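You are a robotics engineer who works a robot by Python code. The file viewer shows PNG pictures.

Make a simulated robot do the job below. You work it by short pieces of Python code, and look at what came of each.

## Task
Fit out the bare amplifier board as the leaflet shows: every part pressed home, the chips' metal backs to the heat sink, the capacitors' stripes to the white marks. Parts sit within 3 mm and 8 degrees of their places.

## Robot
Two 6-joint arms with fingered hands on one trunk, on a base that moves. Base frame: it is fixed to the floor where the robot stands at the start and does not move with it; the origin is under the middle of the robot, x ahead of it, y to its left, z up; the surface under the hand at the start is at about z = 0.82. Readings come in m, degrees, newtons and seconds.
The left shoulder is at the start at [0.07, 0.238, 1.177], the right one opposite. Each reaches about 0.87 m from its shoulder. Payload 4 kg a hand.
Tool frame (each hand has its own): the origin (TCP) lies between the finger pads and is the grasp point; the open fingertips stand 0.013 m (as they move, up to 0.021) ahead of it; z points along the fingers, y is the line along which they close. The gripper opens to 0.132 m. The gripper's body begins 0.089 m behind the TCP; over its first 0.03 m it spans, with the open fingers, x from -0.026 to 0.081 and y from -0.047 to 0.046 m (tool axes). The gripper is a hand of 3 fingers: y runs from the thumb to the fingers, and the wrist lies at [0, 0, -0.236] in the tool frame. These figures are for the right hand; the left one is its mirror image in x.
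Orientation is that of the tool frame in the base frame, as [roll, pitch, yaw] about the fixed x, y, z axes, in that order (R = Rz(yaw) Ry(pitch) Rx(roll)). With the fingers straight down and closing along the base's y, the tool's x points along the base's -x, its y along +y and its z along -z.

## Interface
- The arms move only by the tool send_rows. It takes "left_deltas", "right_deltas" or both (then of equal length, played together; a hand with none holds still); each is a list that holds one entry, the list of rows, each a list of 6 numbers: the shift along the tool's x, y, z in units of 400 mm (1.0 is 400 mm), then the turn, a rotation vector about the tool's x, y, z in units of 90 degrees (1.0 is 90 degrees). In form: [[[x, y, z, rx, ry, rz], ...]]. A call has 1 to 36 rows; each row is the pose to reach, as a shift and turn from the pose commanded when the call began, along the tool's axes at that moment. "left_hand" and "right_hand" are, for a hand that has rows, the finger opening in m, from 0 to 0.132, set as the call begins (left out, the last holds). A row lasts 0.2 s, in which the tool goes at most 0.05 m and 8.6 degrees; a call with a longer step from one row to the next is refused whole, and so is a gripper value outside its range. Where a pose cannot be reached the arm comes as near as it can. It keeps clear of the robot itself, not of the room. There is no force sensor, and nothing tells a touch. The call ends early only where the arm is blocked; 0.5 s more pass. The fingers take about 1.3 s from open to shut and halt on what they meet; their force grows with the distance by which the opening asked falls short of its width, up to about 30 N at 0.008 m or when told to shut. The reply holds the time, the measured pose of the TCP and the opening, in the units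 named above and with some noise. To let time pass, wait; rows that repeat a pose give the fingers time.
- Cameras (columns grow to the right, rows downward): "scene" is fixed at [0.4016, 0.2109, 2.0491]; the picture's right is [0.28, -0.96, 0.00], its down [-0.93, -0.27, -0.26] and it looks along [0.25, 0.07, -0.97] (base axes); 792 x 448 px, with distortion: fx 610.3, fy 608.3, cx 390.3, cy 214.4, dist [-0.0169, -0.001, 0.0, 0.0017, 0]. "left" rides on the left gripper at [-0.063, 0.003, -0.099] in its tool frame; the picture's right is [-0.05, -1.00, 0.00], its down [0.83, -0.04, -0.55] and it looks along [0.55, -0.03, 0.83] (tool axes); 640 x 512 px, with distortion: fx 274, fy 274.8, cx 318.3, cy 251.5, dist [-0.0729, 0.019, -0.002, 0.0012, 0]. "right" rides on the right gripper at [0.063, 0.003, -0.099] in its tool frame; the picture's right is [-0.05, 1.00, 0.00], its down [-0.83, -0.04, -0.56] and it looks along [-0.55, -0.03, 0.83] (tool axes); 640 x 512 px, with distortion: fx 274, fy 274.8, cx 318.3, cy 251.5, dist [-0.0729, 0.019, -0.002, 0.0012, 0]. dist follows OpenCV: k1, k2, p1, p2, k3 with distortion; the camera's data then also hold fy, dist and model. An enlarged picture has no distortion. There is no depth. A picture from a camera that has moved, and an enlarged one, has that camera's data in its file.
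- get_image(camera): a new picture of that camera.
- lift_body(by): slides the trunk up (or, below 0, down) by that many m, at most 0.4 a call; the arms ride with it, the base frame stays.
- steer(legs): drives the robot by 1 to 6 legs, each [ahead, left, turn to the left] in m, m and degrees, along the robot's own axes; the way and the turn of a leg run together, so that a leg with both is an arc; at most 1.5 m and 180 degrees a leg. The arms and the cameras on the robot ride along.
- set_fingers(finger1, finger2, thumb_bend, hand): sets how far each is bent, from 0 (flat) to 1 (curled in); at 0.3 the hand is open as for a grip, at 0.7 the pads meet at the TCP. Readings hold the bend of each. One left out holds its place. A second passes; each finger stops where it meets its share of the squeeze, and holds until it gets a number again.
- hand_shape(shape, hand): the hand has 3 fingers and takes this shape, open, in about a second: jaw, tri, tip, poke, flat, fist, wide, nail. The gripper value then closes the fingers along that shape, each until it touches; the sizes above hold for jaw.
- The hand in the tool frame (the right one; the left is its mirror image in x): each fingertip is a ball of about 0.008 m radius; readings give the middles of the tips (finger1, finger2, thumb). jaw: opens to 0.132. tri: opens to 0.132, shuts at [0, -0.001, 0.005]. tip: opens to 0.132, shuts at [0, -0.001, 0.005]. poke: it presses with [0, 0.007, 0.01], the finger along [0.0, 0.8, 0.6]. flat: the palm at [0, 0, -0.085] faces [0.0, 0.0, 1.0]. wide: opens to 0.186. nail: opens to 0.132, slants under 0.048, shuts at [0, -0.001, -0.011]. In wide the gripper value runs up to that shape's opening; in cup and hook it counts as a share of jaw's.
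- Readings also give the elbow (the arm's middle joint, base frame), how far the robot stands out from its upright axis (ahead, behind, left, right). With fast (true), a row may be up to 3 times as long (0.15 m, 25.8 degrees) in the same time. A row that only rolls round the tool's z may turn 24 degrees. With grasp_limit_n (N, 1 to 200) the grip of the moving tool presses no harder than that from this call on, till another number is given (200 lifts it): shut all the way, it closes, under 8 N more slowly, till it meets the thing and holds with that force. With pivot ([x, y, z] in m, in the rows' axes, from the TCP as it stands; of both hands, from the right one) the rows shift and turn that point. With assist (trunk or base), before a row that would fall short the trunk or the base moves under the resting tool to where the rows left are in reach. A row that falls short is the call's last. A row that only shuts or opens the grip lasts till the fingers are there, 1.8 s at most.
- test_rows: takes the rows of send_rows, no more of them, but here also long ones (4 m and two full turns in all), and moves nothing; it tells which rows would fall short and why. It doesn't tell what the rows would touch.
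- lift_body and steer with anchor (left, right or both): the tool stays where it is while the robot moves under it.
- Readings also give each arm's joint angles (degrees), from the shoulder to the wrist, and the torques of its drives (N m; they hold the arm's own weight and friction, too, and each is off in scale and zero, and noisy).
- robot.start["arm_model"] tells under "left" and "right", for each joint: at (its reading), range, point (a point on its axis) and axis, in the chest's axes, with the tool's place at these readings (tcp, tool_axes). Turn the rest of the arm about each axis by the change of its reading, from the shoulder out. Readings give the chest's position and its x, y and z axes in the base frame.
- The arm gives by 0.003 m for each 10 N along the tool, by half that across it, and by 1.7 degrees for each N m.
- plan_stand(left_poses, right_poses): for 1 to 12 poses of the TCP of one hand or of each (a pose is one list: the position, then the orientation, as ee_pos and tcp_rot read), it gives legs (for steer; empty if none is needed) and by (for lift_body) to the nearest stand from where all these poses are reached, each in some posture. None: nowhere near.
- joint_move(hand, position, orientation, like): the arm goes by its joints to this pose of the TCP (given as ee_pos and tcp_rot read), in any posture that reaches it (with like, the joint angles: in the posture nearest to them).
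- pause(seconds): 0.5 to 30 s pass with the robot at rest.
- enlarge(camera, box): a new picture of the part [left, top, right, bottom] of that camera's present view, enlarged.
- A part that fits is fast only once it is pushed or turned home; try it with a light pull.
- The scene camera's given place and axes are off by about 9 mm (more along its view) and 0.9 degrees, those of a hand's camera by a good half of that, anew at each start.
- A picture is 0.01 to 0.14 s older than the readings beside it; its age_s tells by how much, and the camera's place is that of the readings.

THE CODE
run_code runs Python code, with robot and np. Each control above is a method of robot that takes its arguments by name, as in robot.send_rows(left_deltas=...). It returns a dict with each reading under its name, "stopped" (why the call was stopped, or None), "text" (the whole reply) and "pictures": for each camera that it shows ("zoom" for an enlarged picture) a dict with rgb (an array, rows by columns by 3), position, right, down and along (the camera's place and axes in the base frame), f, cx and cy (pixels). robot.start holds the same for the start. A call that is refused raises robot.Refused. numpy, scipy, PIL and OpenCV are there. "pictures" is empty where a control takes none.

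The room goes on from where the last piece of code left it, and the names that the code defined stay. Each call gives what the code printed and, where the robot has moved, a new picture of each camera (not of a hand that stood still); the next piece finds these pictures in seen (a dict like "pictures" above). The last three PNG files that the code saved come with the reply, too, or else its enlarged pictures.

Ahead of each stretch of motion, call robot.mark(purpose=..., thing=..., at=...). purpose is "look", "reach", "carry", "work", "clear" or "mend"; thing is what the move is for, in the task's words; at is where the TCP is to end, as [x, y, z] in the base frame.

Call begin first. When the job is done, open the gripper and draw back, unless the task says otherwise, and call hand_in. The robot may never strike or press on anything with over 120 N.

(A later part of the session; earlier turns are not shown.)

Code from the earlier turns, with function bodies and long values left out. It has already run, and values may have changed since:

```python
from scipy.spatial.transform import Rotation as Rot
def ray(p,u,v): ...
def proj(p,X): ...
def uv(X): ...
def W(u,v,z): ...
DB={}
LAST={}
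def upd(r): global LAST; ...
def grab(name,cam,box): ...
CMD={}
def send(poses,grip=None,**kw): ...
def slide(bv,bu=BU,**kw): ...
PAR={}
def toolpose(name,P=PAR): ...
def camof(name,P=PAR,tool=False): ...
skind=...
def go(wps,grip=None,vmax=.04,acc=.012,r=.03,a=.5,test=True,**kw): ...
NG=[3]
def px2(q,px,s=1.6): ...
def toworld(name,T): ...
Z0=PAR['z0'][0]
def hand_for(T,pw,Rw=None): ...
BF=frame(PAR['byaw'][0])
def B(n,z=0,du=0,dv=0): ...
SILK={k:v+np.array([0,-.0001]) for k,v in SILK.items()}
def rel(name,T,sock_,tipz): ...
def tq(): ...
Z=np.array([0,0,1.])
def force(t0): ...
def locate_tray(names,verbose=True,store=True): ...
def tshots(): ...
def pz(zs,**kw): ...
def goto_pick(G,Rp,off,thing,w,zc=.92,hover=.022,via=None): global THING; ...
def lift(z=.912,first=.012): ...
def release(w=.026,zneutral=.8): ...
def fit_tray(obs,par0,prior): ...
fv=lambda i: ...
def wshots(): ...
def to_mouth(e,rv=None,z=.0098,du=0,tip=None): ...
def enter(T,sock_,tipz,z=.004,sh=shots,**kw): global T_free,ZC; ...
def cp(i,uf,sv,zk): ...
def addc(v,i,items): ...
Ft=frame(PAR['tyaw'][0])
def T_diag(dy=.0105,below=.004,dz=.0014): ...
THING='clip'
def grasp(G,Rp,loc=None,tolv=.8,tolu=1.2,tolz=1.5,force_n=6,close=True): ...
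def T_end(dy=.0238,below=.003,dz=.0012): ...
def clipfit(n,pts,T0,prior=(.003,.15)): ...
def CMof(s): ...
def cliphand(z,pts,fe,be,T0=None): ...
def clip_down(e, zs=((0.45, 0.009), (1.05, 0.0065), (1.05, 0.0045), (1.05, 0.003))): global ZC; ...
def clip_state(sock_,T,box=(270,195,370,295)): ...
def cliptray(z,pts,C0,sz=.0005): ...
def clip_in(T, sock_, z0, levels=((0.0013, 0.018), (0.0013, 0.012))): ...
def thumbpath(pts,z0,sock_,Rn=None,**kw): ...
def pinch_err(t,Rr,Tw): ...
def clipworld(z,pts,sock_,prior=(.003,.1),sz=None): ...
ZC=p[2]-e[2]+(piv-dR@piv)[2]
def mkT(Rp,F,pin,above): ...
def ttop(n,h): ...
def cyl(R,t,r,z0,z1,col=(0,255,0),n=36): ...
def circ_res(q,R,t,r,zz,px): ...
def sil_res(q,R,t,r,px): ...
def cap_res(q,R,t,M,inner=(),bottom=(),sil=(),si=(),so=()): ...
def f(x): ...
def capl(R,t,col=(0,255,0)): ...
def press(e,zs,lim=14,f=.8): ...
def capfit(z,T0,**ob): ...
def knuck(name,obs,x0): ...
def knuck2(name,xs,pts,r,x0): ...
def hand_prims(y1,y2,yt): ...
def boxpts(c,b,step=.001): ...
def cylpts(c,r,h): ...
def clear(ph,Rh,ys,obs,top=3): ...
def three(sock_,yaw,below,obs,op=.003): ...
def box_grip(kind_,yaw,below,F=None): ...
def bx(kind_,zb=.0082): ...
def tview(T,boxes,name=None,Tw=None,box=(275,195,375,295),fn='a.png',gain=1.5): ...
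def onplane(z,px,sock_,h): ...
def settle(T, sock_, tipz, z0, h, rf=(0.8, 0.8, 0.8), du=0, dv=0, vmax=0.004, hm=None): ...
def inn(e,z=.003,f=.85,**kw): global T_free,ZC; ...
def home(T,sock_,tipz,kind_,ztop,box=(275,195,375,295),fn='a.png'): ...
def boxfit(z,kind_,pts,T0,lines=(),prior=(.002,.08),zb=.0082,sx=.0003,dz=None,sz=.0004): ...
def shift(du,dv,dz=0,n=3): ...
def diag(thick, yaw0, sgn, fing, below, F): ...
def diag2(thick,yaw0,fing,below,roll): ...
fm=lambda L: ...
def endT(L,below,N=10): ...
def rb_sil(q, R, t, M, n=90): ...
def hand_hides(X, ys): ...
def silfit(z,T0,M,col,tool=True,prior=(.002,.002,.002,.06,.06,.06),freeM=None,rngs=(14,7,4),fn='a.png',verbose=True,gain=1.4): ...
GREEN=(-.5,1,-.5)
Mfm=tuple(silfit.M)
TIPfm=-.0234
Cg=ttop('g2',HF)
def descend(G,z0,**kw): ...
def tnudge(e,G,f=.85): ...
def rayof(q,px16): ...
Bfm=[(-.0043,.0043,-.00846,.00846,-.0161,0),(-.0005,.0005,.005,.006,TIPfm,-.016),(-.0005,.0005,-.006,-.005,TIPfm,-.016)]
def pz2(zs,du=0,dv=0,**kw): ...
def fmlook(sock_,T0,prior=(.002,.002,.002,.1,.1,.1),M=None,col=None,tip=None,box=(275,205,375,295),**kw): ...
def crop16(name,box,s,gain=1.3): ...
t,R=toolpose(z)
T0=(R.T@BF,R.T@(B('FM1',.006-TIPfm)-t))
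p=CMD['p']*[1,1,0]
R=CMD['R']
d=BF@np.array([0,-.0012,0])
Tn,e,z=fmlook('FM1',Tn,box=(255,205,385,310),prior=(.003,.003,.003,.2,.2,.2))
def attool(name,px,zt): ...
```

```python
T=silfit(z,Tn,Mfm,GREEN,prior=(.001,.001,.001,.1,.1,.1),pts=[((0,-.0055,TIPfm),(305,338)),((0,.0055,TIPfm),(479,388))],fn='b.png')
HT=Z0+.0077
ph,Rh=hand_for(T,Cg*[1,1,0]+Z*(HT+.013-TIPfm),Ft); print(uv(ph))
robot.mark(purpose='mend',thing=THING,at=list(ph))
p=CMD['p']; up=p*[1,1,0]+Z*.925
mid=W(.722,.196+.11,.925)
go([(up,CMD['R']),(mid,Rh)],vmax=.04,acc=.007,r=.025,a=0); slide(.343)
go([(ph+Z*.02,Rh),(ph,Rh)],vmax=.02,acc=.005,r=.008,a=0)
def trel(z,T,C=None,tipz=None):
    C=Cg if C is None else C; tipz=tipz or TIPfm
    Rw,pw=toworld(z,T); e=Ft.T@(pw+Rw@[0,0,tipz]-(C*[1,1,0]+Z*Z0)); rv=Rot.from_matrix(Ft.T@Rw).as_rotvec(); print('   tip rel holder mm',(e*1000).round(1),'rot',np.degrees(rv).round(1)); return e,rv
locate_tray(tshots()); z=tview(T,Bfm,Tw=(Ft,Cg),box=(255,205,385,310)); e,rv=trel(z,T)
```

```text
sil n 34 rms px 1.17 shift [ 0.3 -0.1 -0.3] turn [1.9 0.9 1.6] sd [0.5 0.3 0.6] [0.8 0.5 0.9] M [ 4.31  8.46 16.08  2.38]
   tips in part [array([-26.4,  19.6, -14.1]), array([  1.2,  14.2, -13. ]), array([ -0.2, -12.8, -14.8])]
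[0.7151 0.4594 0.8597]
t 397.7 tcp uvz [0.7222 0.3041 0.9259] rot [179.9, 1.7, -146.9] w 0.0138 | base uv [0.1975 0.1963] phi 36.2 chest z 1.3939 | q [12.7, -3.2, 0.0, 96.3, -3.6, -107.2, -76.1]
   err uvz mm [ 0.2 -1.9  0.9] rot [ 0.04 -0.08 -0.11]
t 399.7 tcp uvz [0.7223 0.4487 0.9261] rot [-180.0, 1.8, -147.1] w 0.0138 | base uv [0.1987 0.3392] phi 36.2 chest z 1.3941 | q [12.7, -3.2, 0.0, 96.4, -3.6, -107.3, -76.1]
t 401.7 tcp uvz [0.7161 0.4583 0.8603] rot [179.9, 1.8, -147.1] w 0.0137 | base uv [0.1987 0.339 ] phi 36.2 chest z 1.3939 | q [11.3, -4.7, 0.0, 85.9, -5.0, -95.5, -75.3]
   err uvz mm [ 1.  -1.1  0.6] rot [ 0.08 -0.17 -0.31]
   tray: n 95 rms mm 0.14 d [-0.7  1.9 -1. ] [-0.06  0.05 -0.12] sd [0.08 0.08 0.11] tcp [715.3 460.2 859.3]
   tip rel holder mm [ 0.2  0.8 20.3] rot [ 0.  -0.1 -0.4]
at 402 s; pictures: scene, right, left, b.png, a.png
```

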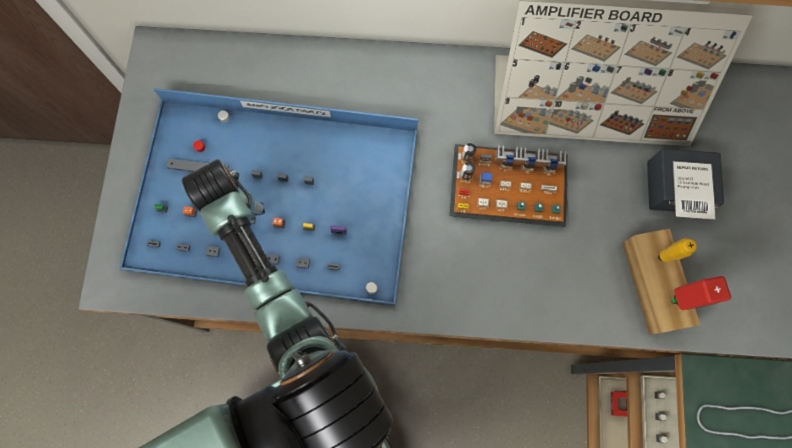

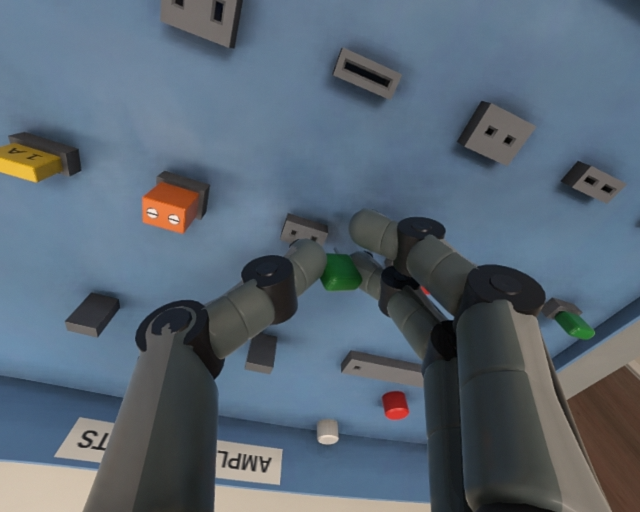

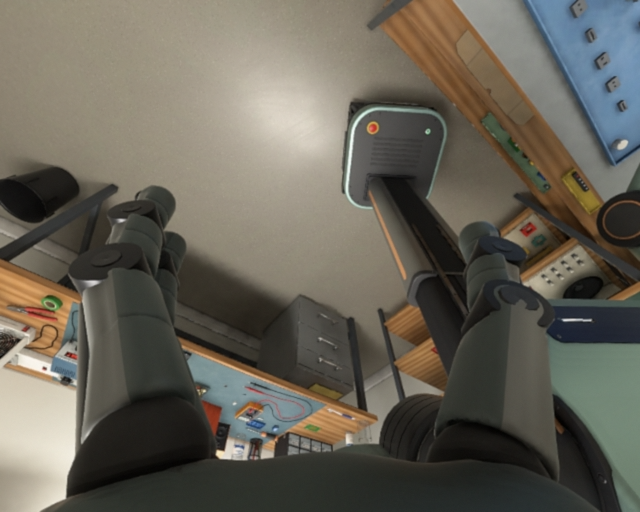

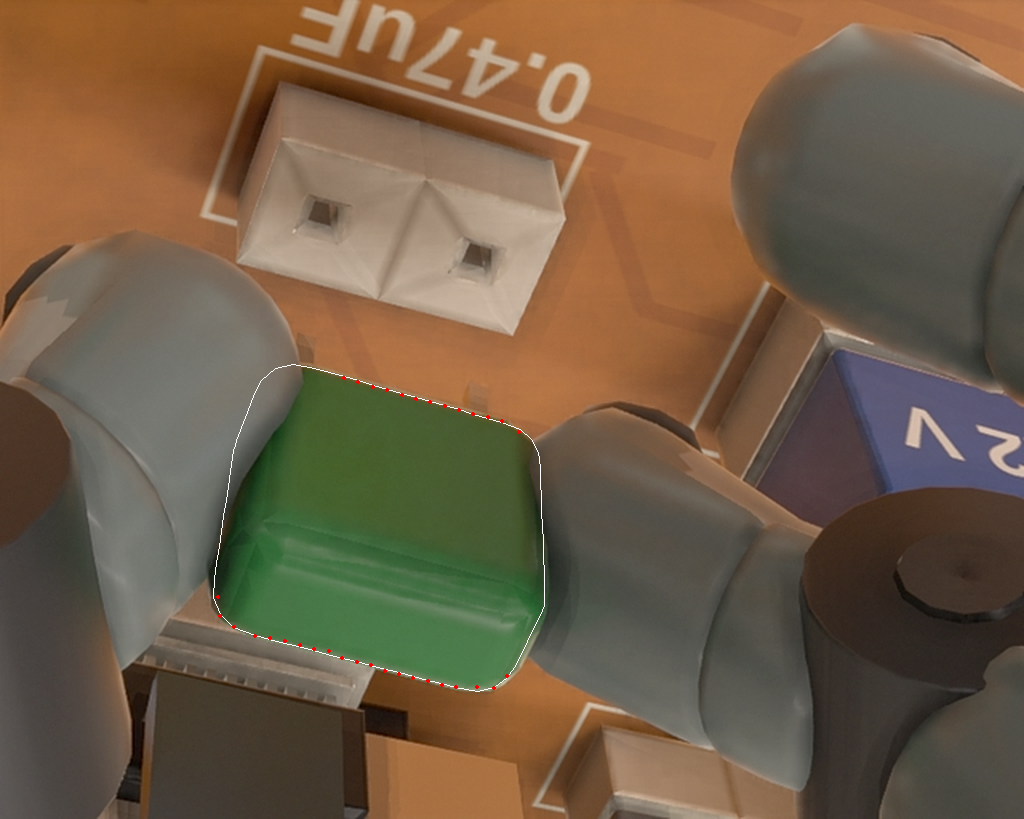

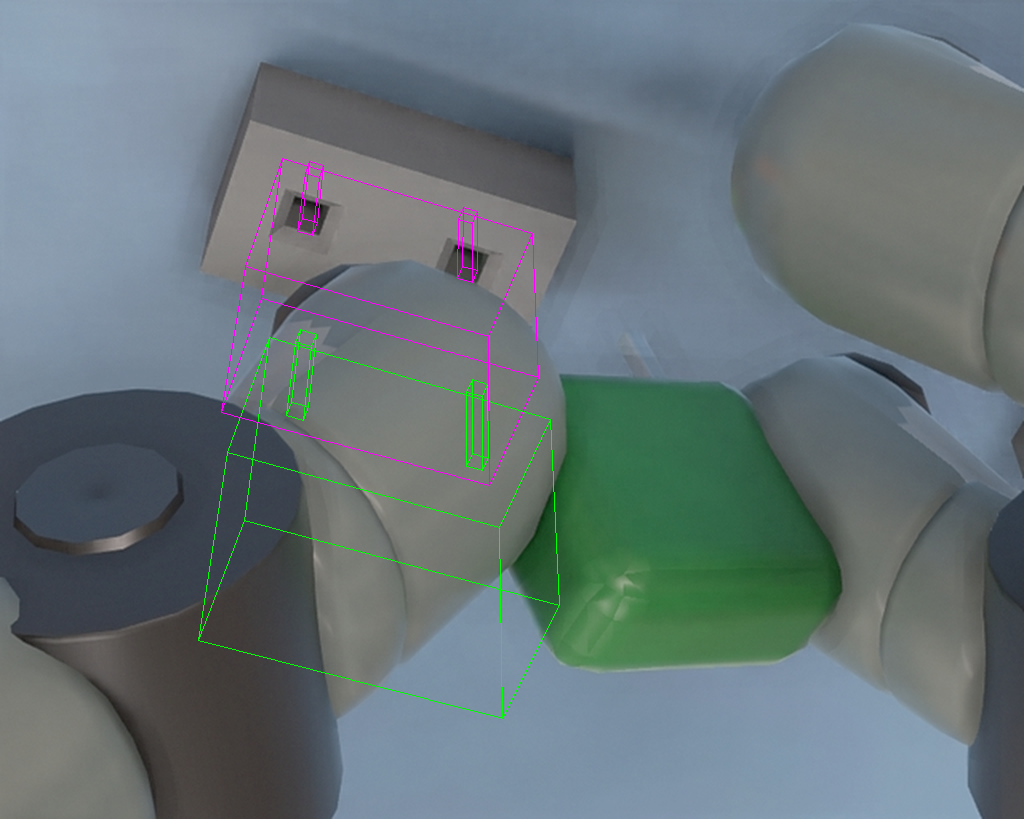

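```python
print(LAST['right_bend'],LAST['right_fingertips'],LAST['right_gripper_width'],LAST.get('right_shape'))
grab(z,'right',[275,205,400,305])
t,R=toolpose(z)
T0=(T[0]@Rot.from_rotvec([-.42,0,0]).as_matrix(),T[1]+[0,.0185,.001])
Tn=silfit(z,T0,Mfm,GREEN,prior=(.003,.003,.003,.3,.3,.3),rngs=(30,20,14,7,4)); trel(z,Tn)
```

```text
[0.62, 0.62, 0.69] [[0.0112, 0.0211, 0.0048], [-0.0119, 0.0188, 0.0091], [0.0005, -0.0053, 0.0012]] 0.0137 fingers
   sil n 33 rms px 0.86 shift [ 2.8  0.5 -0.1] turn [-0.6  3.4 -1.7] sd [2.  1.5 1.5] [1.7 4.1 1.8] M [ 4.31  8.46 16.08  2.38]
   tips in part [array([-21.4,   6.7, -12.1]), array([  0.6,  15.3, -11.2]), array([ -0.4, -12.6, -15.7])]
   tip rel holder mm [-5.6  8.5 21.2] rot [-24.6   3.   -2.9]
at 402 s; pictures: a.png
```

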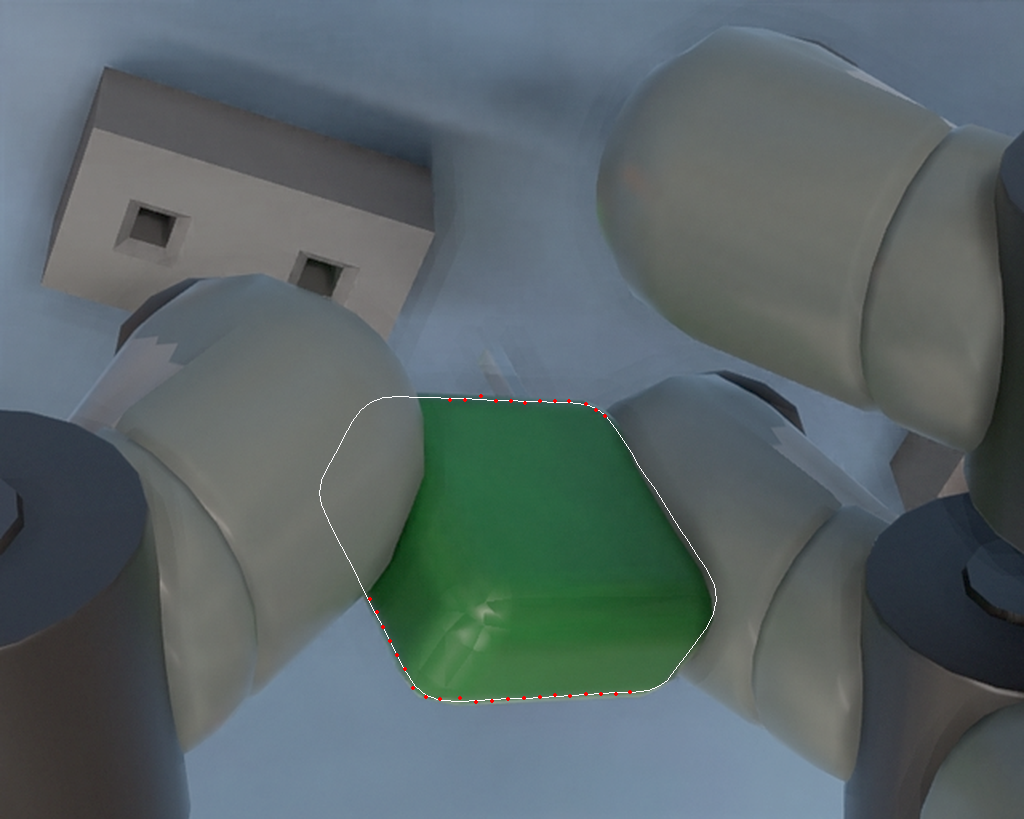

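```python
robot.mark(purpose='mend',thing=THING,at=list(CMD['p']))
send([(CMD['p'],CMD['R'])]*4,grasp_limit_n=11); tq(); print(LAST['right_bend'])
locate_tray(tshots()); z=tview(Tn,Bfm,box=(265,205,390,305),fn='b.png')
```

```text
t 402.9 tcp uvz [0.716  0.4582 0.8602] rot [179.9, 1.8, -147.1] w 0.0256 | base uv [0.1987 0.339 ] phi 36.2 chest z 1.3939 | q [11.3, -4.7, 0.0, 86.0, -5.0, -95.5, -75.3]
   err uvz mm [ 0.9 -1.2  0.5] rot [ 0.08 -0.17 -0.31]
   torques [9.55, -1.88, -0.42, 5.69, -0.08, -0.05, 0.05] tips [[0.0112, 0.0211, 0.0048], [-0.0123, 0.0075, 0.0063], [-0.0003, -0.0175, 0.0046]]
[0.62, 0.7, 0.66]
   tray: n 96 rms mm 0.15 d [-0.7  1.9 -0.9] [-0.04  0.04 -0.11] sd [0.08 0.08 0.11] tcp [715.2 460.1 859.3]
at 403 s; pictures: scene, right, b.png
```

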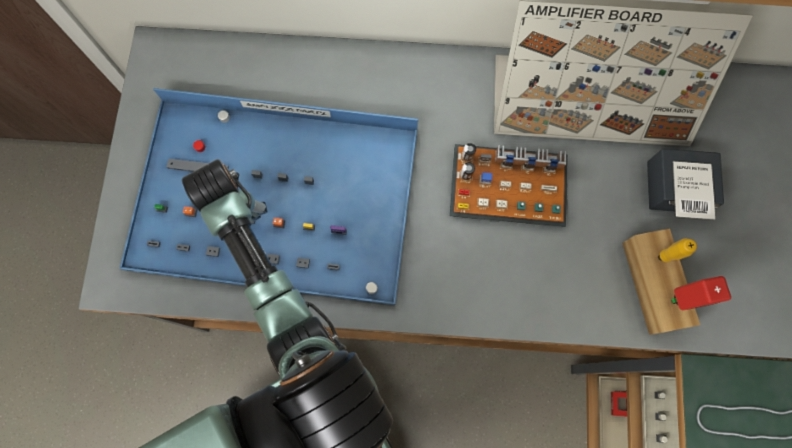

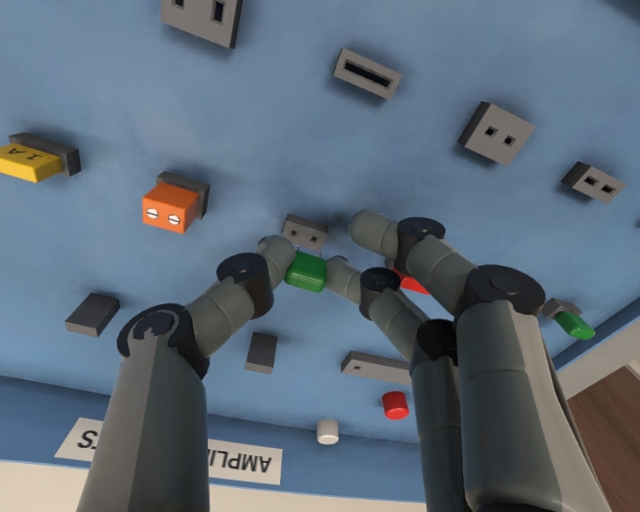

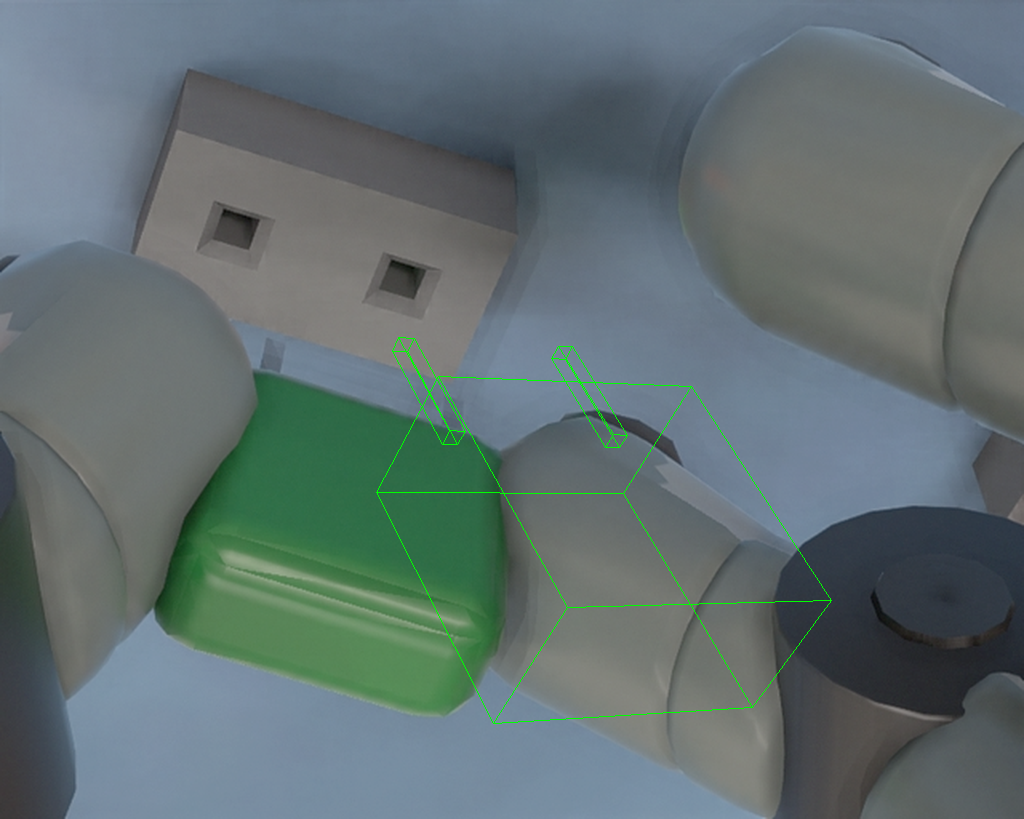

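```python
r=upd(robot.pause(seconds=4)); tq(); print(LAST['right_bend'],LAST['right_gripper_width'])
locate_tray(tshots()); z='r%d_z'%NG[0]; grab(z,'right',[255,205,385,310])
Tn=silfit(z,T,Mfm,GREEN,prior=(.002,.002,.002,.15,.15,.15),rngs=(25,14,7,4)); e,rv=trel(z,Tn)
```

```text
torques [9.37, -2.07, -0.25, 5.73, -0.08, -0.06, 0.06] tips [[0.0112, 0.0211, 0.0048], [-0.0119, 0.0102, 0.0057], [0.0005, -0.0158, 0.0041]]
[0.62, 0.69, 0.65] 0.0238
   tray: n 95 rms mm 0.17 d [-0.7  1.9 -0.9] [-0.02  0.02 -0.12] sd [0.08 0.08 0.11] tcp [715.3 460.1 859.4]
   sil n 29 rms px 0.56 shift [-0.9  2.1 -0.4] turn [1.7 1.4 4.8] sd [1.7 0.9 1.7] [3.3 2.7 2.7] M [ 4.31  8.46 16.08  2.38]
   tips in part [array([-23.6,  19.1, -14.8]), array([  1.8,  16.1, -14.4]), array([ -1.8, -12.4, -12.5])]
   tip rel holder mm [-1.3  3.4 20. ] rot [1.7 1.2 4.4]
at 407 s; pictures: scene, a.png
```

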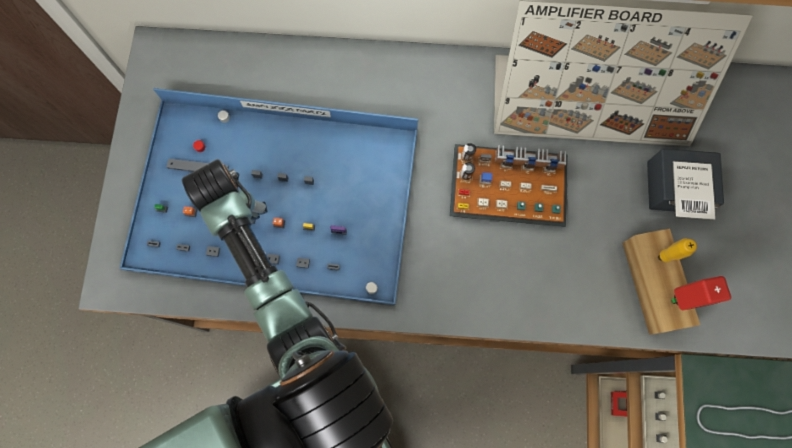

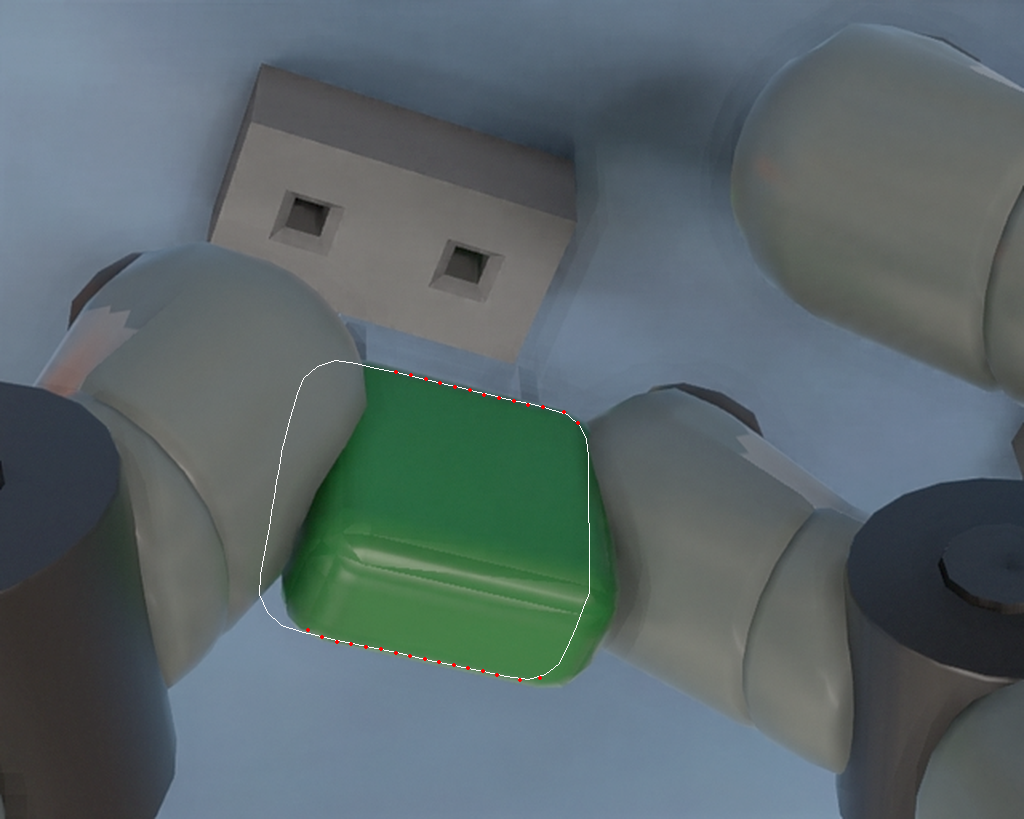

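```python
T0=(T[0]@Rot.from_rotvec([-.14,0,0]).as_matrix(),T[1]+[0,.005,0])
Tn=silfit(z,T0,Mfm,GREEN,prior=(.002,.002,.002,.15,.15,.15),rngs=(14,7,4),gain=2.0); e,rv=trel(z,Tn)
q=camof(z,tool=True)
for y in (-.0055,.0055):
    X=Tn[1]+Tn[0]@[0,y,TIPfm]; print((proj(q,X[None])[0]+.5)*1.6-.5)
crop16(z,(300,280,600,440),5,gain=2.0).save('b.png')
```

```text
sil n 40 rms px 0.55 shift [-0.3 -1.1  0.7] turn [ 2.8 -0.6 -0.6] sd [1.  0.4 0.9] [2.  1.6 1.6] M [ 4.31  8.46 16.08  2.38]
   tips in part [array([-24.4,  17. , -13.2]), array([  1.1,  16.4, -13.8]), array([  0.3, -12.4, -15.2])]
   tip rel holder mm [-1.9  2.2 21.3] rot [-5.1 -0.7 -1. ]
[338.9309 332.3575]
[510.8071 374.8837]
at 407 s; pictures: a.png, b.png
```

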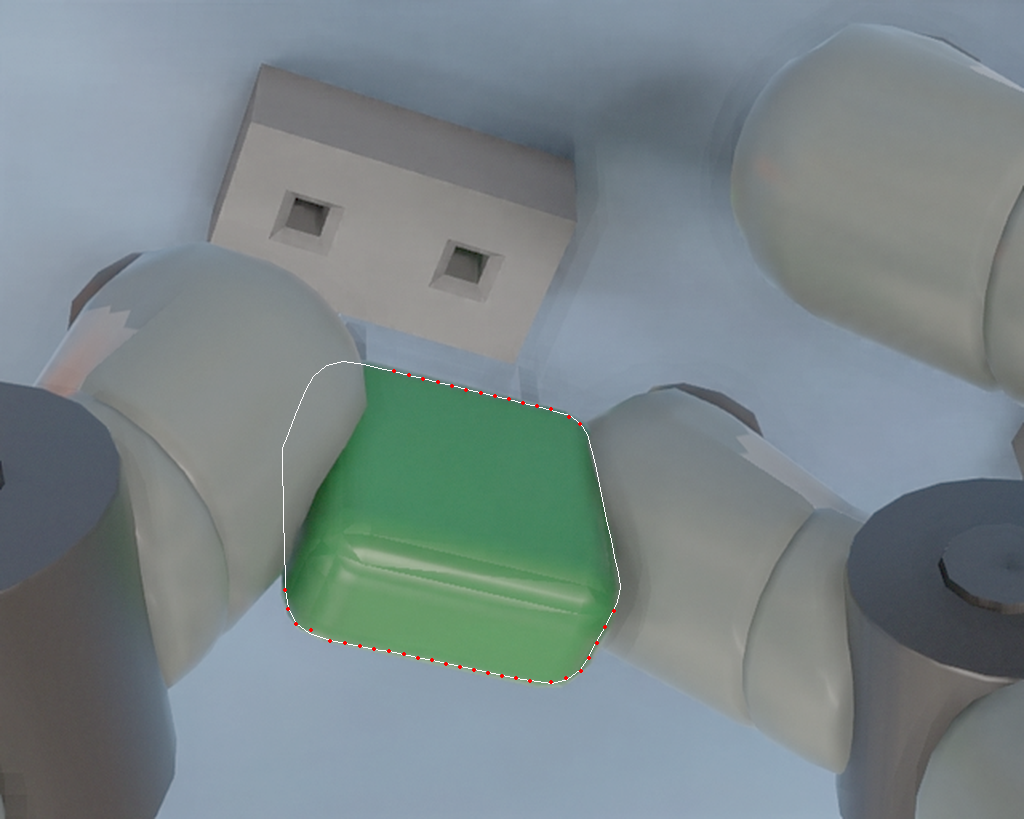

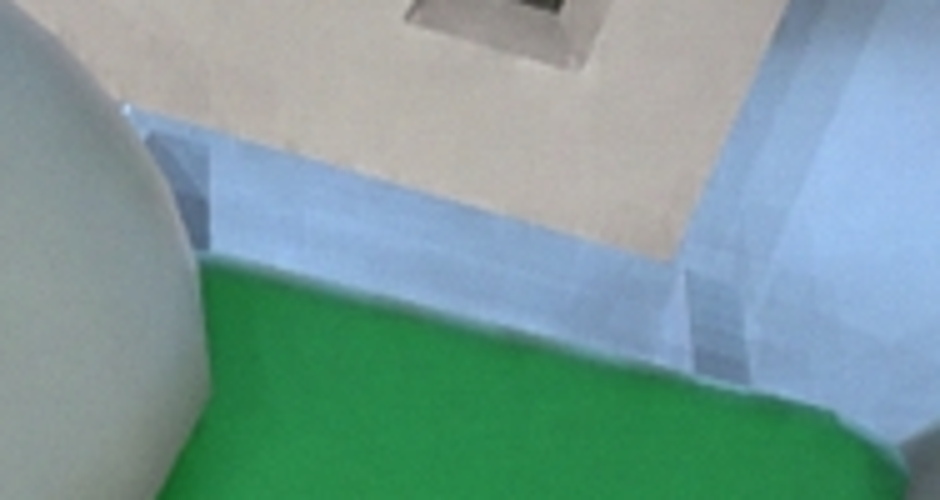

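```python
T=silfit(z,Tn,Mfm,GREEN,prior=(.001,.001,.001,.1,.1,.1),pts=[((0,-.0055,TIPfm),(352,329)),((0,.0055,TIPfm),(522,373))],fn='b.png'); e,rv=trel(z,T)
def tplane(z,px,C,h):
    q=camof(z); o,d=ray(q,*px2(q,px)); P=o+d*(Z0+h-o[2])/d[2]; return (Ft.T@(P-C*[1,1,0]-Z*Z0)*1000).round(1)
h1=np.mean([tplane(z,p_,Cg,.0077) for p_ in [(288,190),(342,206),(327,254),(269,238)]],0); h2=np.mean([tplane(z,p_,Cg,.0077) for p_ in [(448,239),(503,256),(486,302),(430,286)]],0); print(h1,h2)
HC=Cg*[1,1,0]+Z*Z0+Ft@((h1+h2)/2000*[1,1,0])
def tsettle(T,C,tipz,z0,h,rf=(.8,.8,.8),vmax=.004,purpose='mend'):
    t,Rr=toolpose(z0); Rw,pw=toworld(z0,T); rv=Rot.from_matrix(Ft.T@Rw).as_rotvec(); dR=Rot.from_rotvec(-Ft@(rv*rf)).as_matrix()
    tip=pw+Rw@[0,0,tipz]; p=CMD['p'].copy(); R=CMD['R']; cur=tip[2]-Z0
    f=lambda hh:(p+(C+Z*hh-dR@(tip-t))-t,dR@R)
    wps=[f(cur*.5+h*.5),f(h)]; robot.mark(purpose=purpose,thing=THING,at=list(wps[-1][0])); go(wps,vmax=vmax,acc=.002,a=0,r=.001,test=False)
tsettle(T,HC,TIPfm,z,.0095,rf=(.9,.7,.7)); tq()
locate_tray(tshots()); z=tview(T,Bfm,box=(255,205,385,310),fn='b.png',gain=1.8)
Tn=silfit(z,T,Mfm,GREEN,prior=(.001,.001,.001,.1,.1,.1)); trel(z,T,HC); trel(z,Tn,HC)
```

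```text
sil n 38 rms px 0.9 shift [ 0.9  0.2 -0.8] turn [1.7 1.8 0.8] sd [0.6 0.3 0.7] [0.5 0.6 0.7] M [ 4.31  8.46 16.08  2.38]
   tips in part [array([-24.7,  16.7, -13.7]), array([  0.8,  15.8, -13.5]), array([ -0.4, -13. , -14. ])]
   tip rel holder mm [-1.7  3.  20.5] rot [-3.4  1.1 -0.3]
[-0.05 -5.7   7.7 ] [0.075 5.4   7.7  ]
t 408.3 tcp uvz [0.7175 0.4551 0.8489] rot [177.3, 3.5, -146.8] w 0.0238 | base uv [0.1987 0.339 ] phi 36.2 chest z 1.3939 | q [9.3, -2.9, 0.0, 86.6, -1.2, -91.8, -75.7]
   err uvz mm [ 1.  -0.3  0.1] rot [ 0.11  0.04 -0.12]
   torques [9.12, -1.7, -0.23, 5.62, -0.09, -0.04, 0.06] tips [[0.0112, 0.0211, 0.0048], [-0.0119, 0.0102, 0.0057], [0.0005, -0.0158, 0.0041]]
   tray: n 78 rms mm 0.14 d [-1.3  1.5 -0.2] [-0.02  0.08 -0.05] sd [0.08 0.08 0.15] tcp [716.2 456.6 848.7]
   sil n 38 rms px 0.63 shift [-0.3  0.   0.2] turn [-0.8 -1.1 -0.1] sd [0.7 0.3 0.7] [2.1 1.3 1.7] M [ 4.31  8.46 16.08  2.38]
   tips in part [array([-24.7,  16.9, -13.2]), array([  0.8,  16. , -13.5]), array([ -0.3, -12.8, -14.4])]
   tip rel holder mm [-0.6  0.5  9.8] rot [-0.3  0.6  0.2]
   tip rel holder mm [-0.4  0.2 10. ] rot [-1.1 -0.5  0.1]
at 408 s; pictures: scene, right, b.png, a.png
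```

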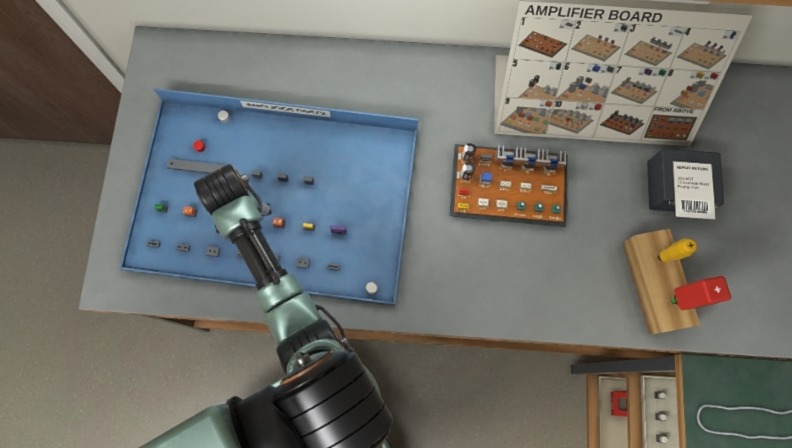

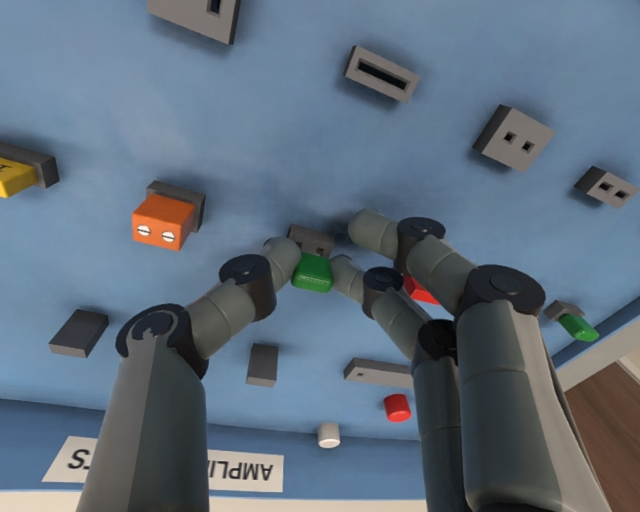

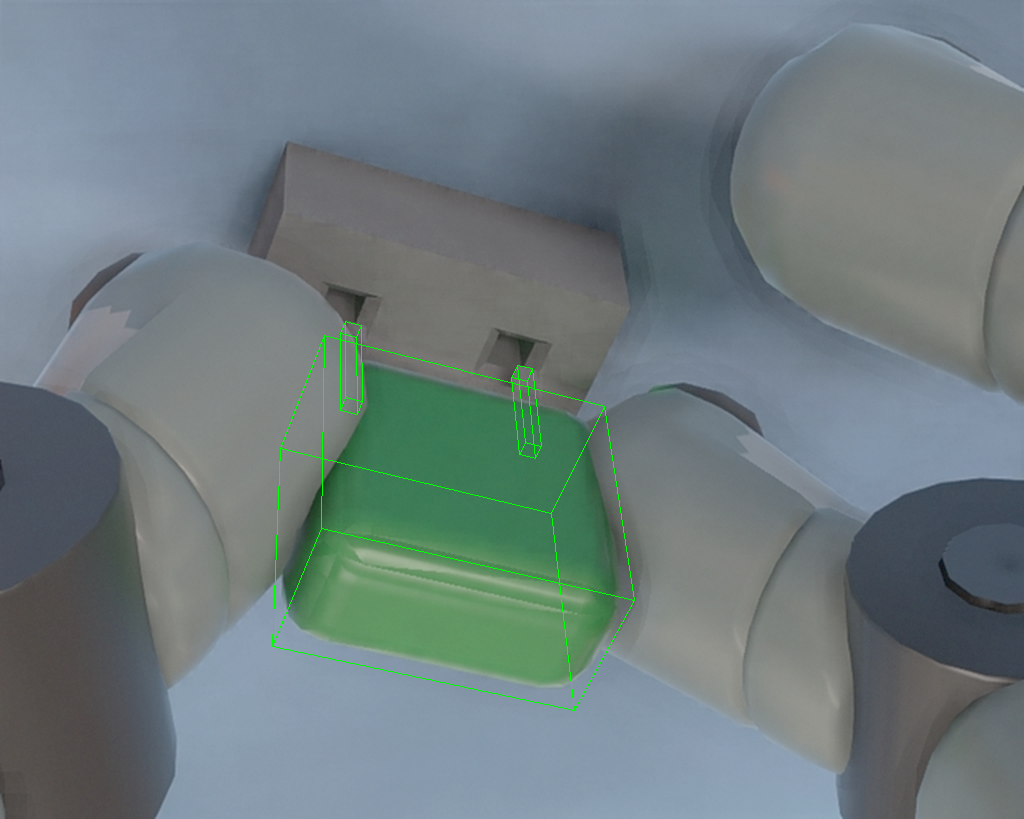

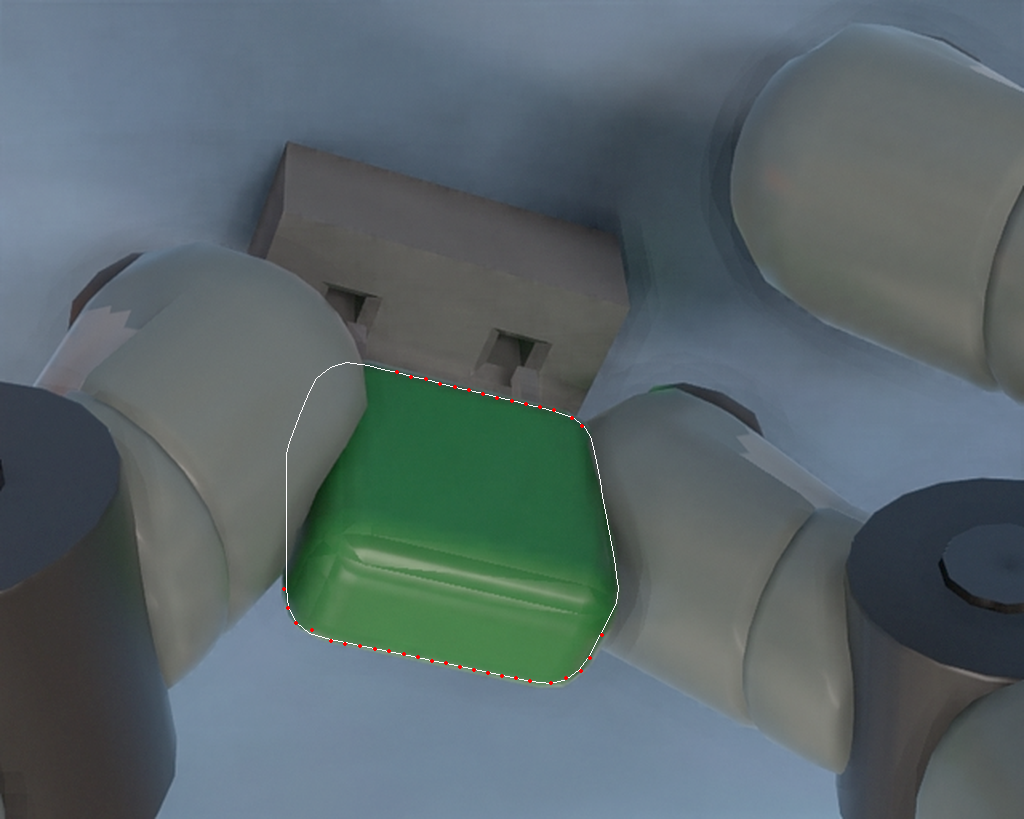

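```python
T_free=list(LAST['right_joint torques']); p=CMD['p'].copy(); d=Ft@np.array([.0004,-.0004,0]); R=CMD['R']
robot.mark(purpose='mend',thing=THING,at=list(p+d-Z*.005))
send([(p+d*min(1,(k+1)/2)-Z*h/1000,R) for k,h in enumerate([.5,1.4,2.6,3.8,5.0])]); force(T_free); tq()
locate_tray(tshots()); z='r%d_z'%NG[0]; grab(z,'right',[255,205,385,310])
Tn=silfit(z,T,Mfm,GREEN,prior=(.001,.001,.001,.1,.1,.1),gain=2); trel(z,T,HC); trel(z,Tn,HC)
```

```text
t 409.6 tcp uvz [0.7166 0.4549 0.8441] rot [177.3, 3.5, -146.8] w 0.0238 | base uv [0.1987 0.339 ] phi 36.2 chest z 1.3939 | q [9.5, -2.8, 0.0, 85.5, -1.0, -90.9, -75.7]
   err uvz mm [-0.2 -0.1  0.3] rot [ 0.11  0.04 -0.12]
   hand pushes with uvz N [ 1.2  0.7 -1.3]
   torques [9.57, -1.2, -0.4, 5.44, -0.03, 0.25, 0.05] tips [[0.0112, 0.0211, 0.0048], [-0.0119, 0.0102, 0.0057], [0.0005, -0.0158, 0.0041]]
   tray: n 68 rms mm 0.17 d [0.4 1.6 0.1] [-0.    0.05 -0.04] sd [0.07 0.09 0.15] tcp [717.  456.5 844.2]
   sil n 38 rms px 0.73 shift [0.  0.2 0.3] turn [-1.5  0.6 -0.3] sd [0.7 0.4 0.7] [2.1 1.3 1.8] M [ 4.31  8.46 16.08  2.38]
   tips in part [array([-24.6,  16.9, -13.8]), array([  0.9,  16. , -13.4]), array([ -0.2, -12.8, -14.7])]
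   tip rel holder mm [0.3 0.4 5.2] rot [-0.3  0.6  0.2]
   tip rel holder mm [ 0.1 -0.1  5.6] rot [-1.8  1.2 -0.1]
at 410 s; pictures: scene, right, a.png
```

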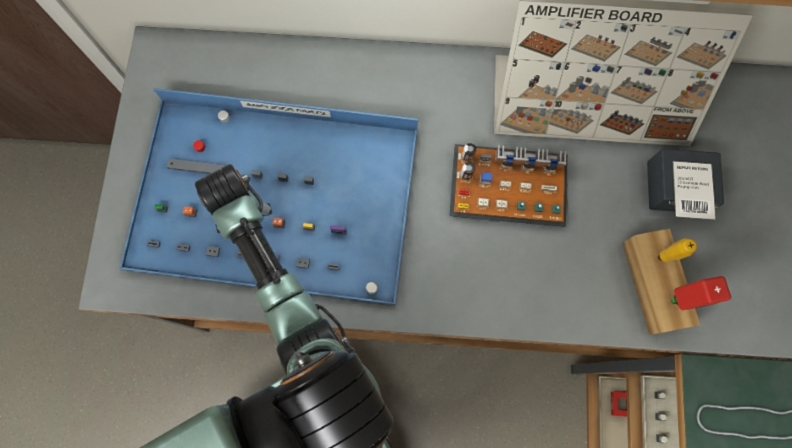

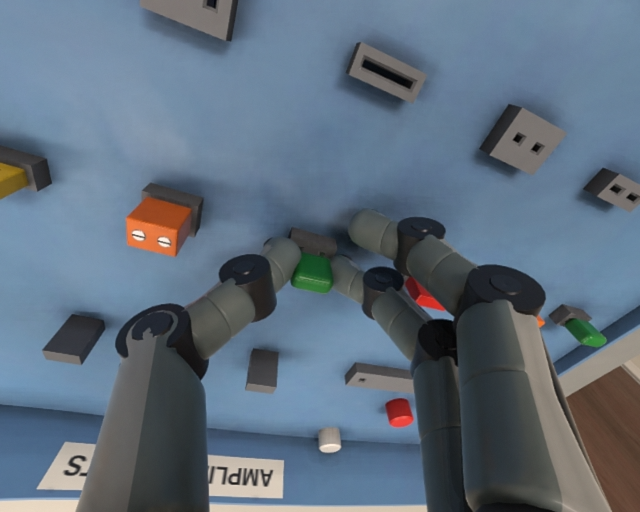

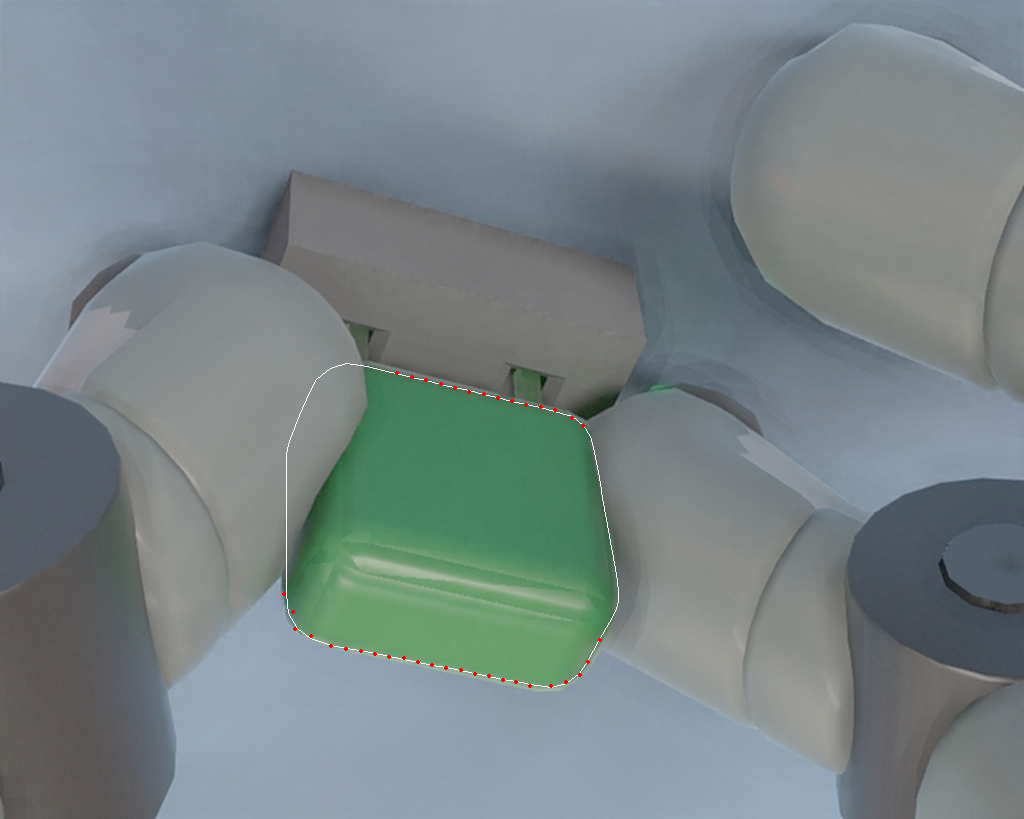

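```python
p=CMD['p'].copy(); R=CMD['R']; robot.mark(purpose='mend',thing=THING,at=list(p-Z*.0006))
send([(p-Z*.0006,R)]*3,grip=.028,grasp_limit_n=13); tq()
locate_tray(tshots()); z='r%d_z'%NG[0]; grab(z,'right',[255,205,385,310]); t,R=toolpose(z)
Tn=silfit(z,(R.T@Ft,R.T@(Cg-t)),Mfm,GREEN,prior=(.001,.001,.001,.1,.1,.1),gain=1.6); trel(z,Tn,HC)
```

```text
t 411.2 tcp uvz [0.7176 0.4553 0.8428] rot [177.3, 3.5, -146.8] w 0.0281 | base uv [0.1988 0.339 ] phi 36.2 chest z 1.3939 | q [9.3, -2.7, 0.0, 85.5, -1.0, -90.7, -75.7]
   err uvz mm [ 0.8  0.3 -0.4] rot [ 0.11  0.04 -0.12]
   torques [8.72, -1.39, -0.28, 5.79, -0.02, -0.03, 0.04] tips [[0.0116, 0.0221, 0.0052], [-0.0123, 0.0225, 0.0059], [-0.0001, -0.0226, 0.0037]]
   tray: n 68 rms mm 0.15 d [-0.6  0.6 -0.1] [-0.02  0.05 -0.04] sd [0.07 0.09 0.14] tcp [717.  455.9 842.7]
   sil n 68 rms px 1.48 shift [ 0.4  0.1 -0.2] turn [2.  0.6 5.1] sd [0.6 0.3 0.6] [1.1 1.1 1.1] M [ 4.31  8.46 16.08  2.38]
   tips in part [array([-23.7,  18.8, -11.6]), array([ -1.2,  26.7, -10.9]), array([  1.3, -20. ,  -9.9])]
   tip rel holder mm [0.1 1.  0.6] rot [2.  0.6 5.1]
at 411 s; pictures: scene, right, a.png
```

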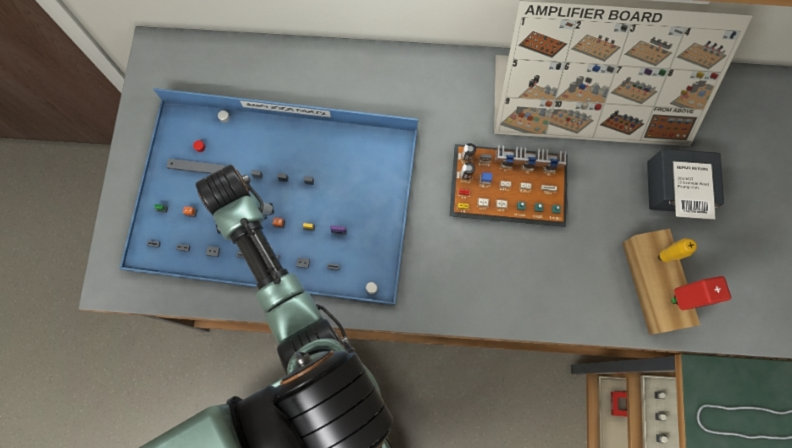

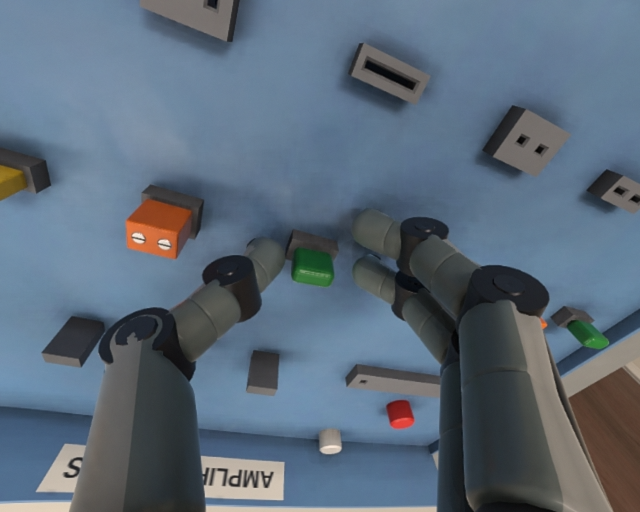

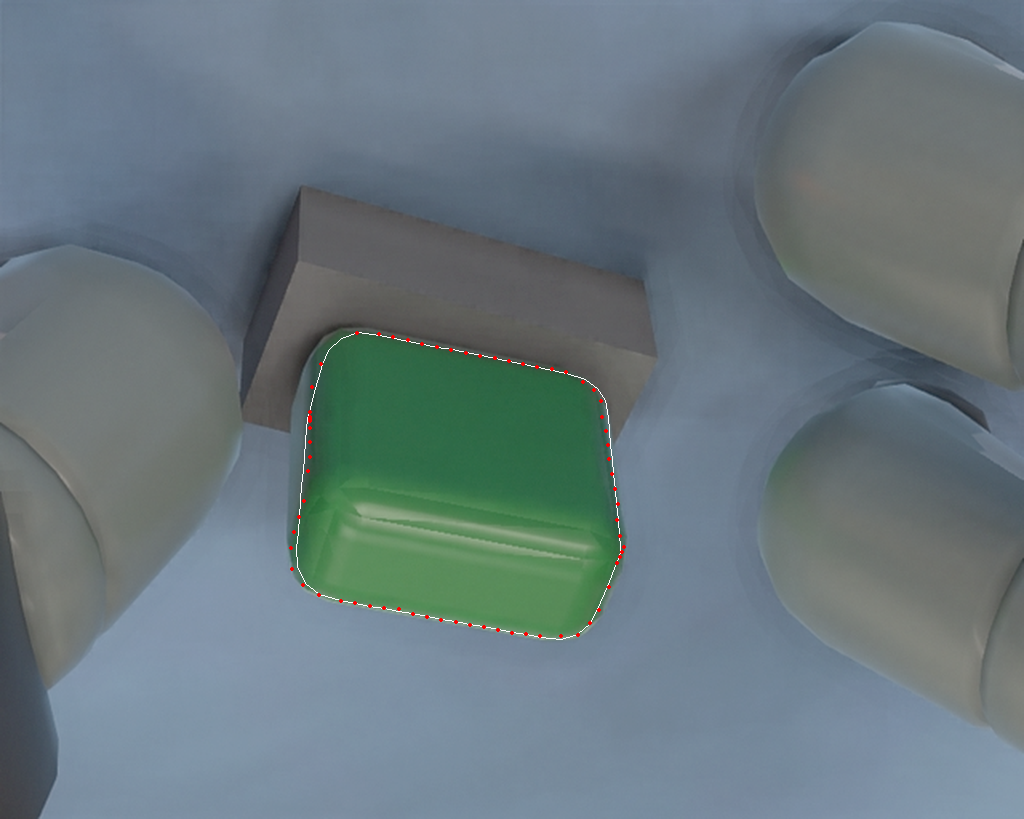

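```python
def pinchT(a,b,below):
    a=np.array(a); b=np.array(b); e=(b-a)/np.linalg.norm(b-a); up=-Z-e*(-Z@e); up/=np.linalg.norm(up)
    return np.stack([np.cross(e,up),e,up],1),(a+b)/2+up*below
Tfm=pinchT((0,-.0153,.004),(-.012,.0128,.0058),.0040); print(Tfm, np.linalg.det(Tfm[0]))
Cg2=HC+Z*.0242
G,Rp=hand_for(Tfm,Cg2,Ft@Rot.from_euler('z',1.5,degrees=True).as_matrix()); t,R=toolpose(z)
print(uv(G),uv(t),np.degrees(Rot.from_matrix(Rp@R.T).as_rotvec()))
robot.mark(purpose='mend',thing=THING,at=list(G))
go([(CMD['p']+G-t,Rp@R.T@CMD['R'])],vmax=.003,acc=.002,a=0,test=False)
t,R=locate_tray(tshots()); e=Ft.T@(t-G)*1000; print('off',e.round(1)); z='r%d_z'%NG[0]; grab(z,'right',[255,205,385,310])
Mfm=(.0043,.0088,.0161,.0024)
Tn=silfit(z,(R.T@Ft,R.T@(Cg2-t)),Mfm,GREEN,prior=(.001,.001,.001,.1,.1,.1),gain=1.6); trel(z,Tn,HC)
```

```text
(array([[-0.9197, -0.3921, -0.0231],
       [-0.3927,  0.9181,  0.0541],
       [ 0.    ,  0.0588, -0.9983]]), array([-0.0061, -0.001 ,  0.0009])) 1.0000000000000002
[0.7169 0.453  0.8496] [0.717  0.4559 0.8427] [-0.8519  1.9831  1.3589]
t 412.2 tcp uvz [0.7169 0.4505 0.8492] rot [176.9, 1.4, -145.6] w 0.0281 | base uv [0.1987 0.339 ] phi 36.2 chest z 1.3939 | q [10.3, -1.7, 0.0, 85.5, 0.9, -93.6, -76.8]
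   err uvz mm [ 0.2 -1.7 -0.9] rot [ 0.11  0.02 -0.27]
   tray: n 80 rms mm 0.15 d [ 0.1  2.2 -0.1] [ 0.03  0.06 -0.12] sd [0.08 0.09 0.15] tcp [716.9 452.7 849.1]
off [ 0.1 -0.3 -0.5]
   sil n 67 rms px 1.13 shift [ 0.9  0.4 -0.9] turn [-0.9  1.5  2.9] sd [0.5 0.3 0.6] [1. 1. 1.] M [ 4.3  8.8 16.1  2.4]
   tips in part [array([-25.7,  14.6,  -3.5]), array([-3.6, 23.7, -2.9]), array([  1.6, -22.7,  -4. ])]
   tip rel holder mm [ 0.3  0.  -0.1] rot [-0.9  1.5  2.9]
at 412 s; pictures: scene, right, a.png
```

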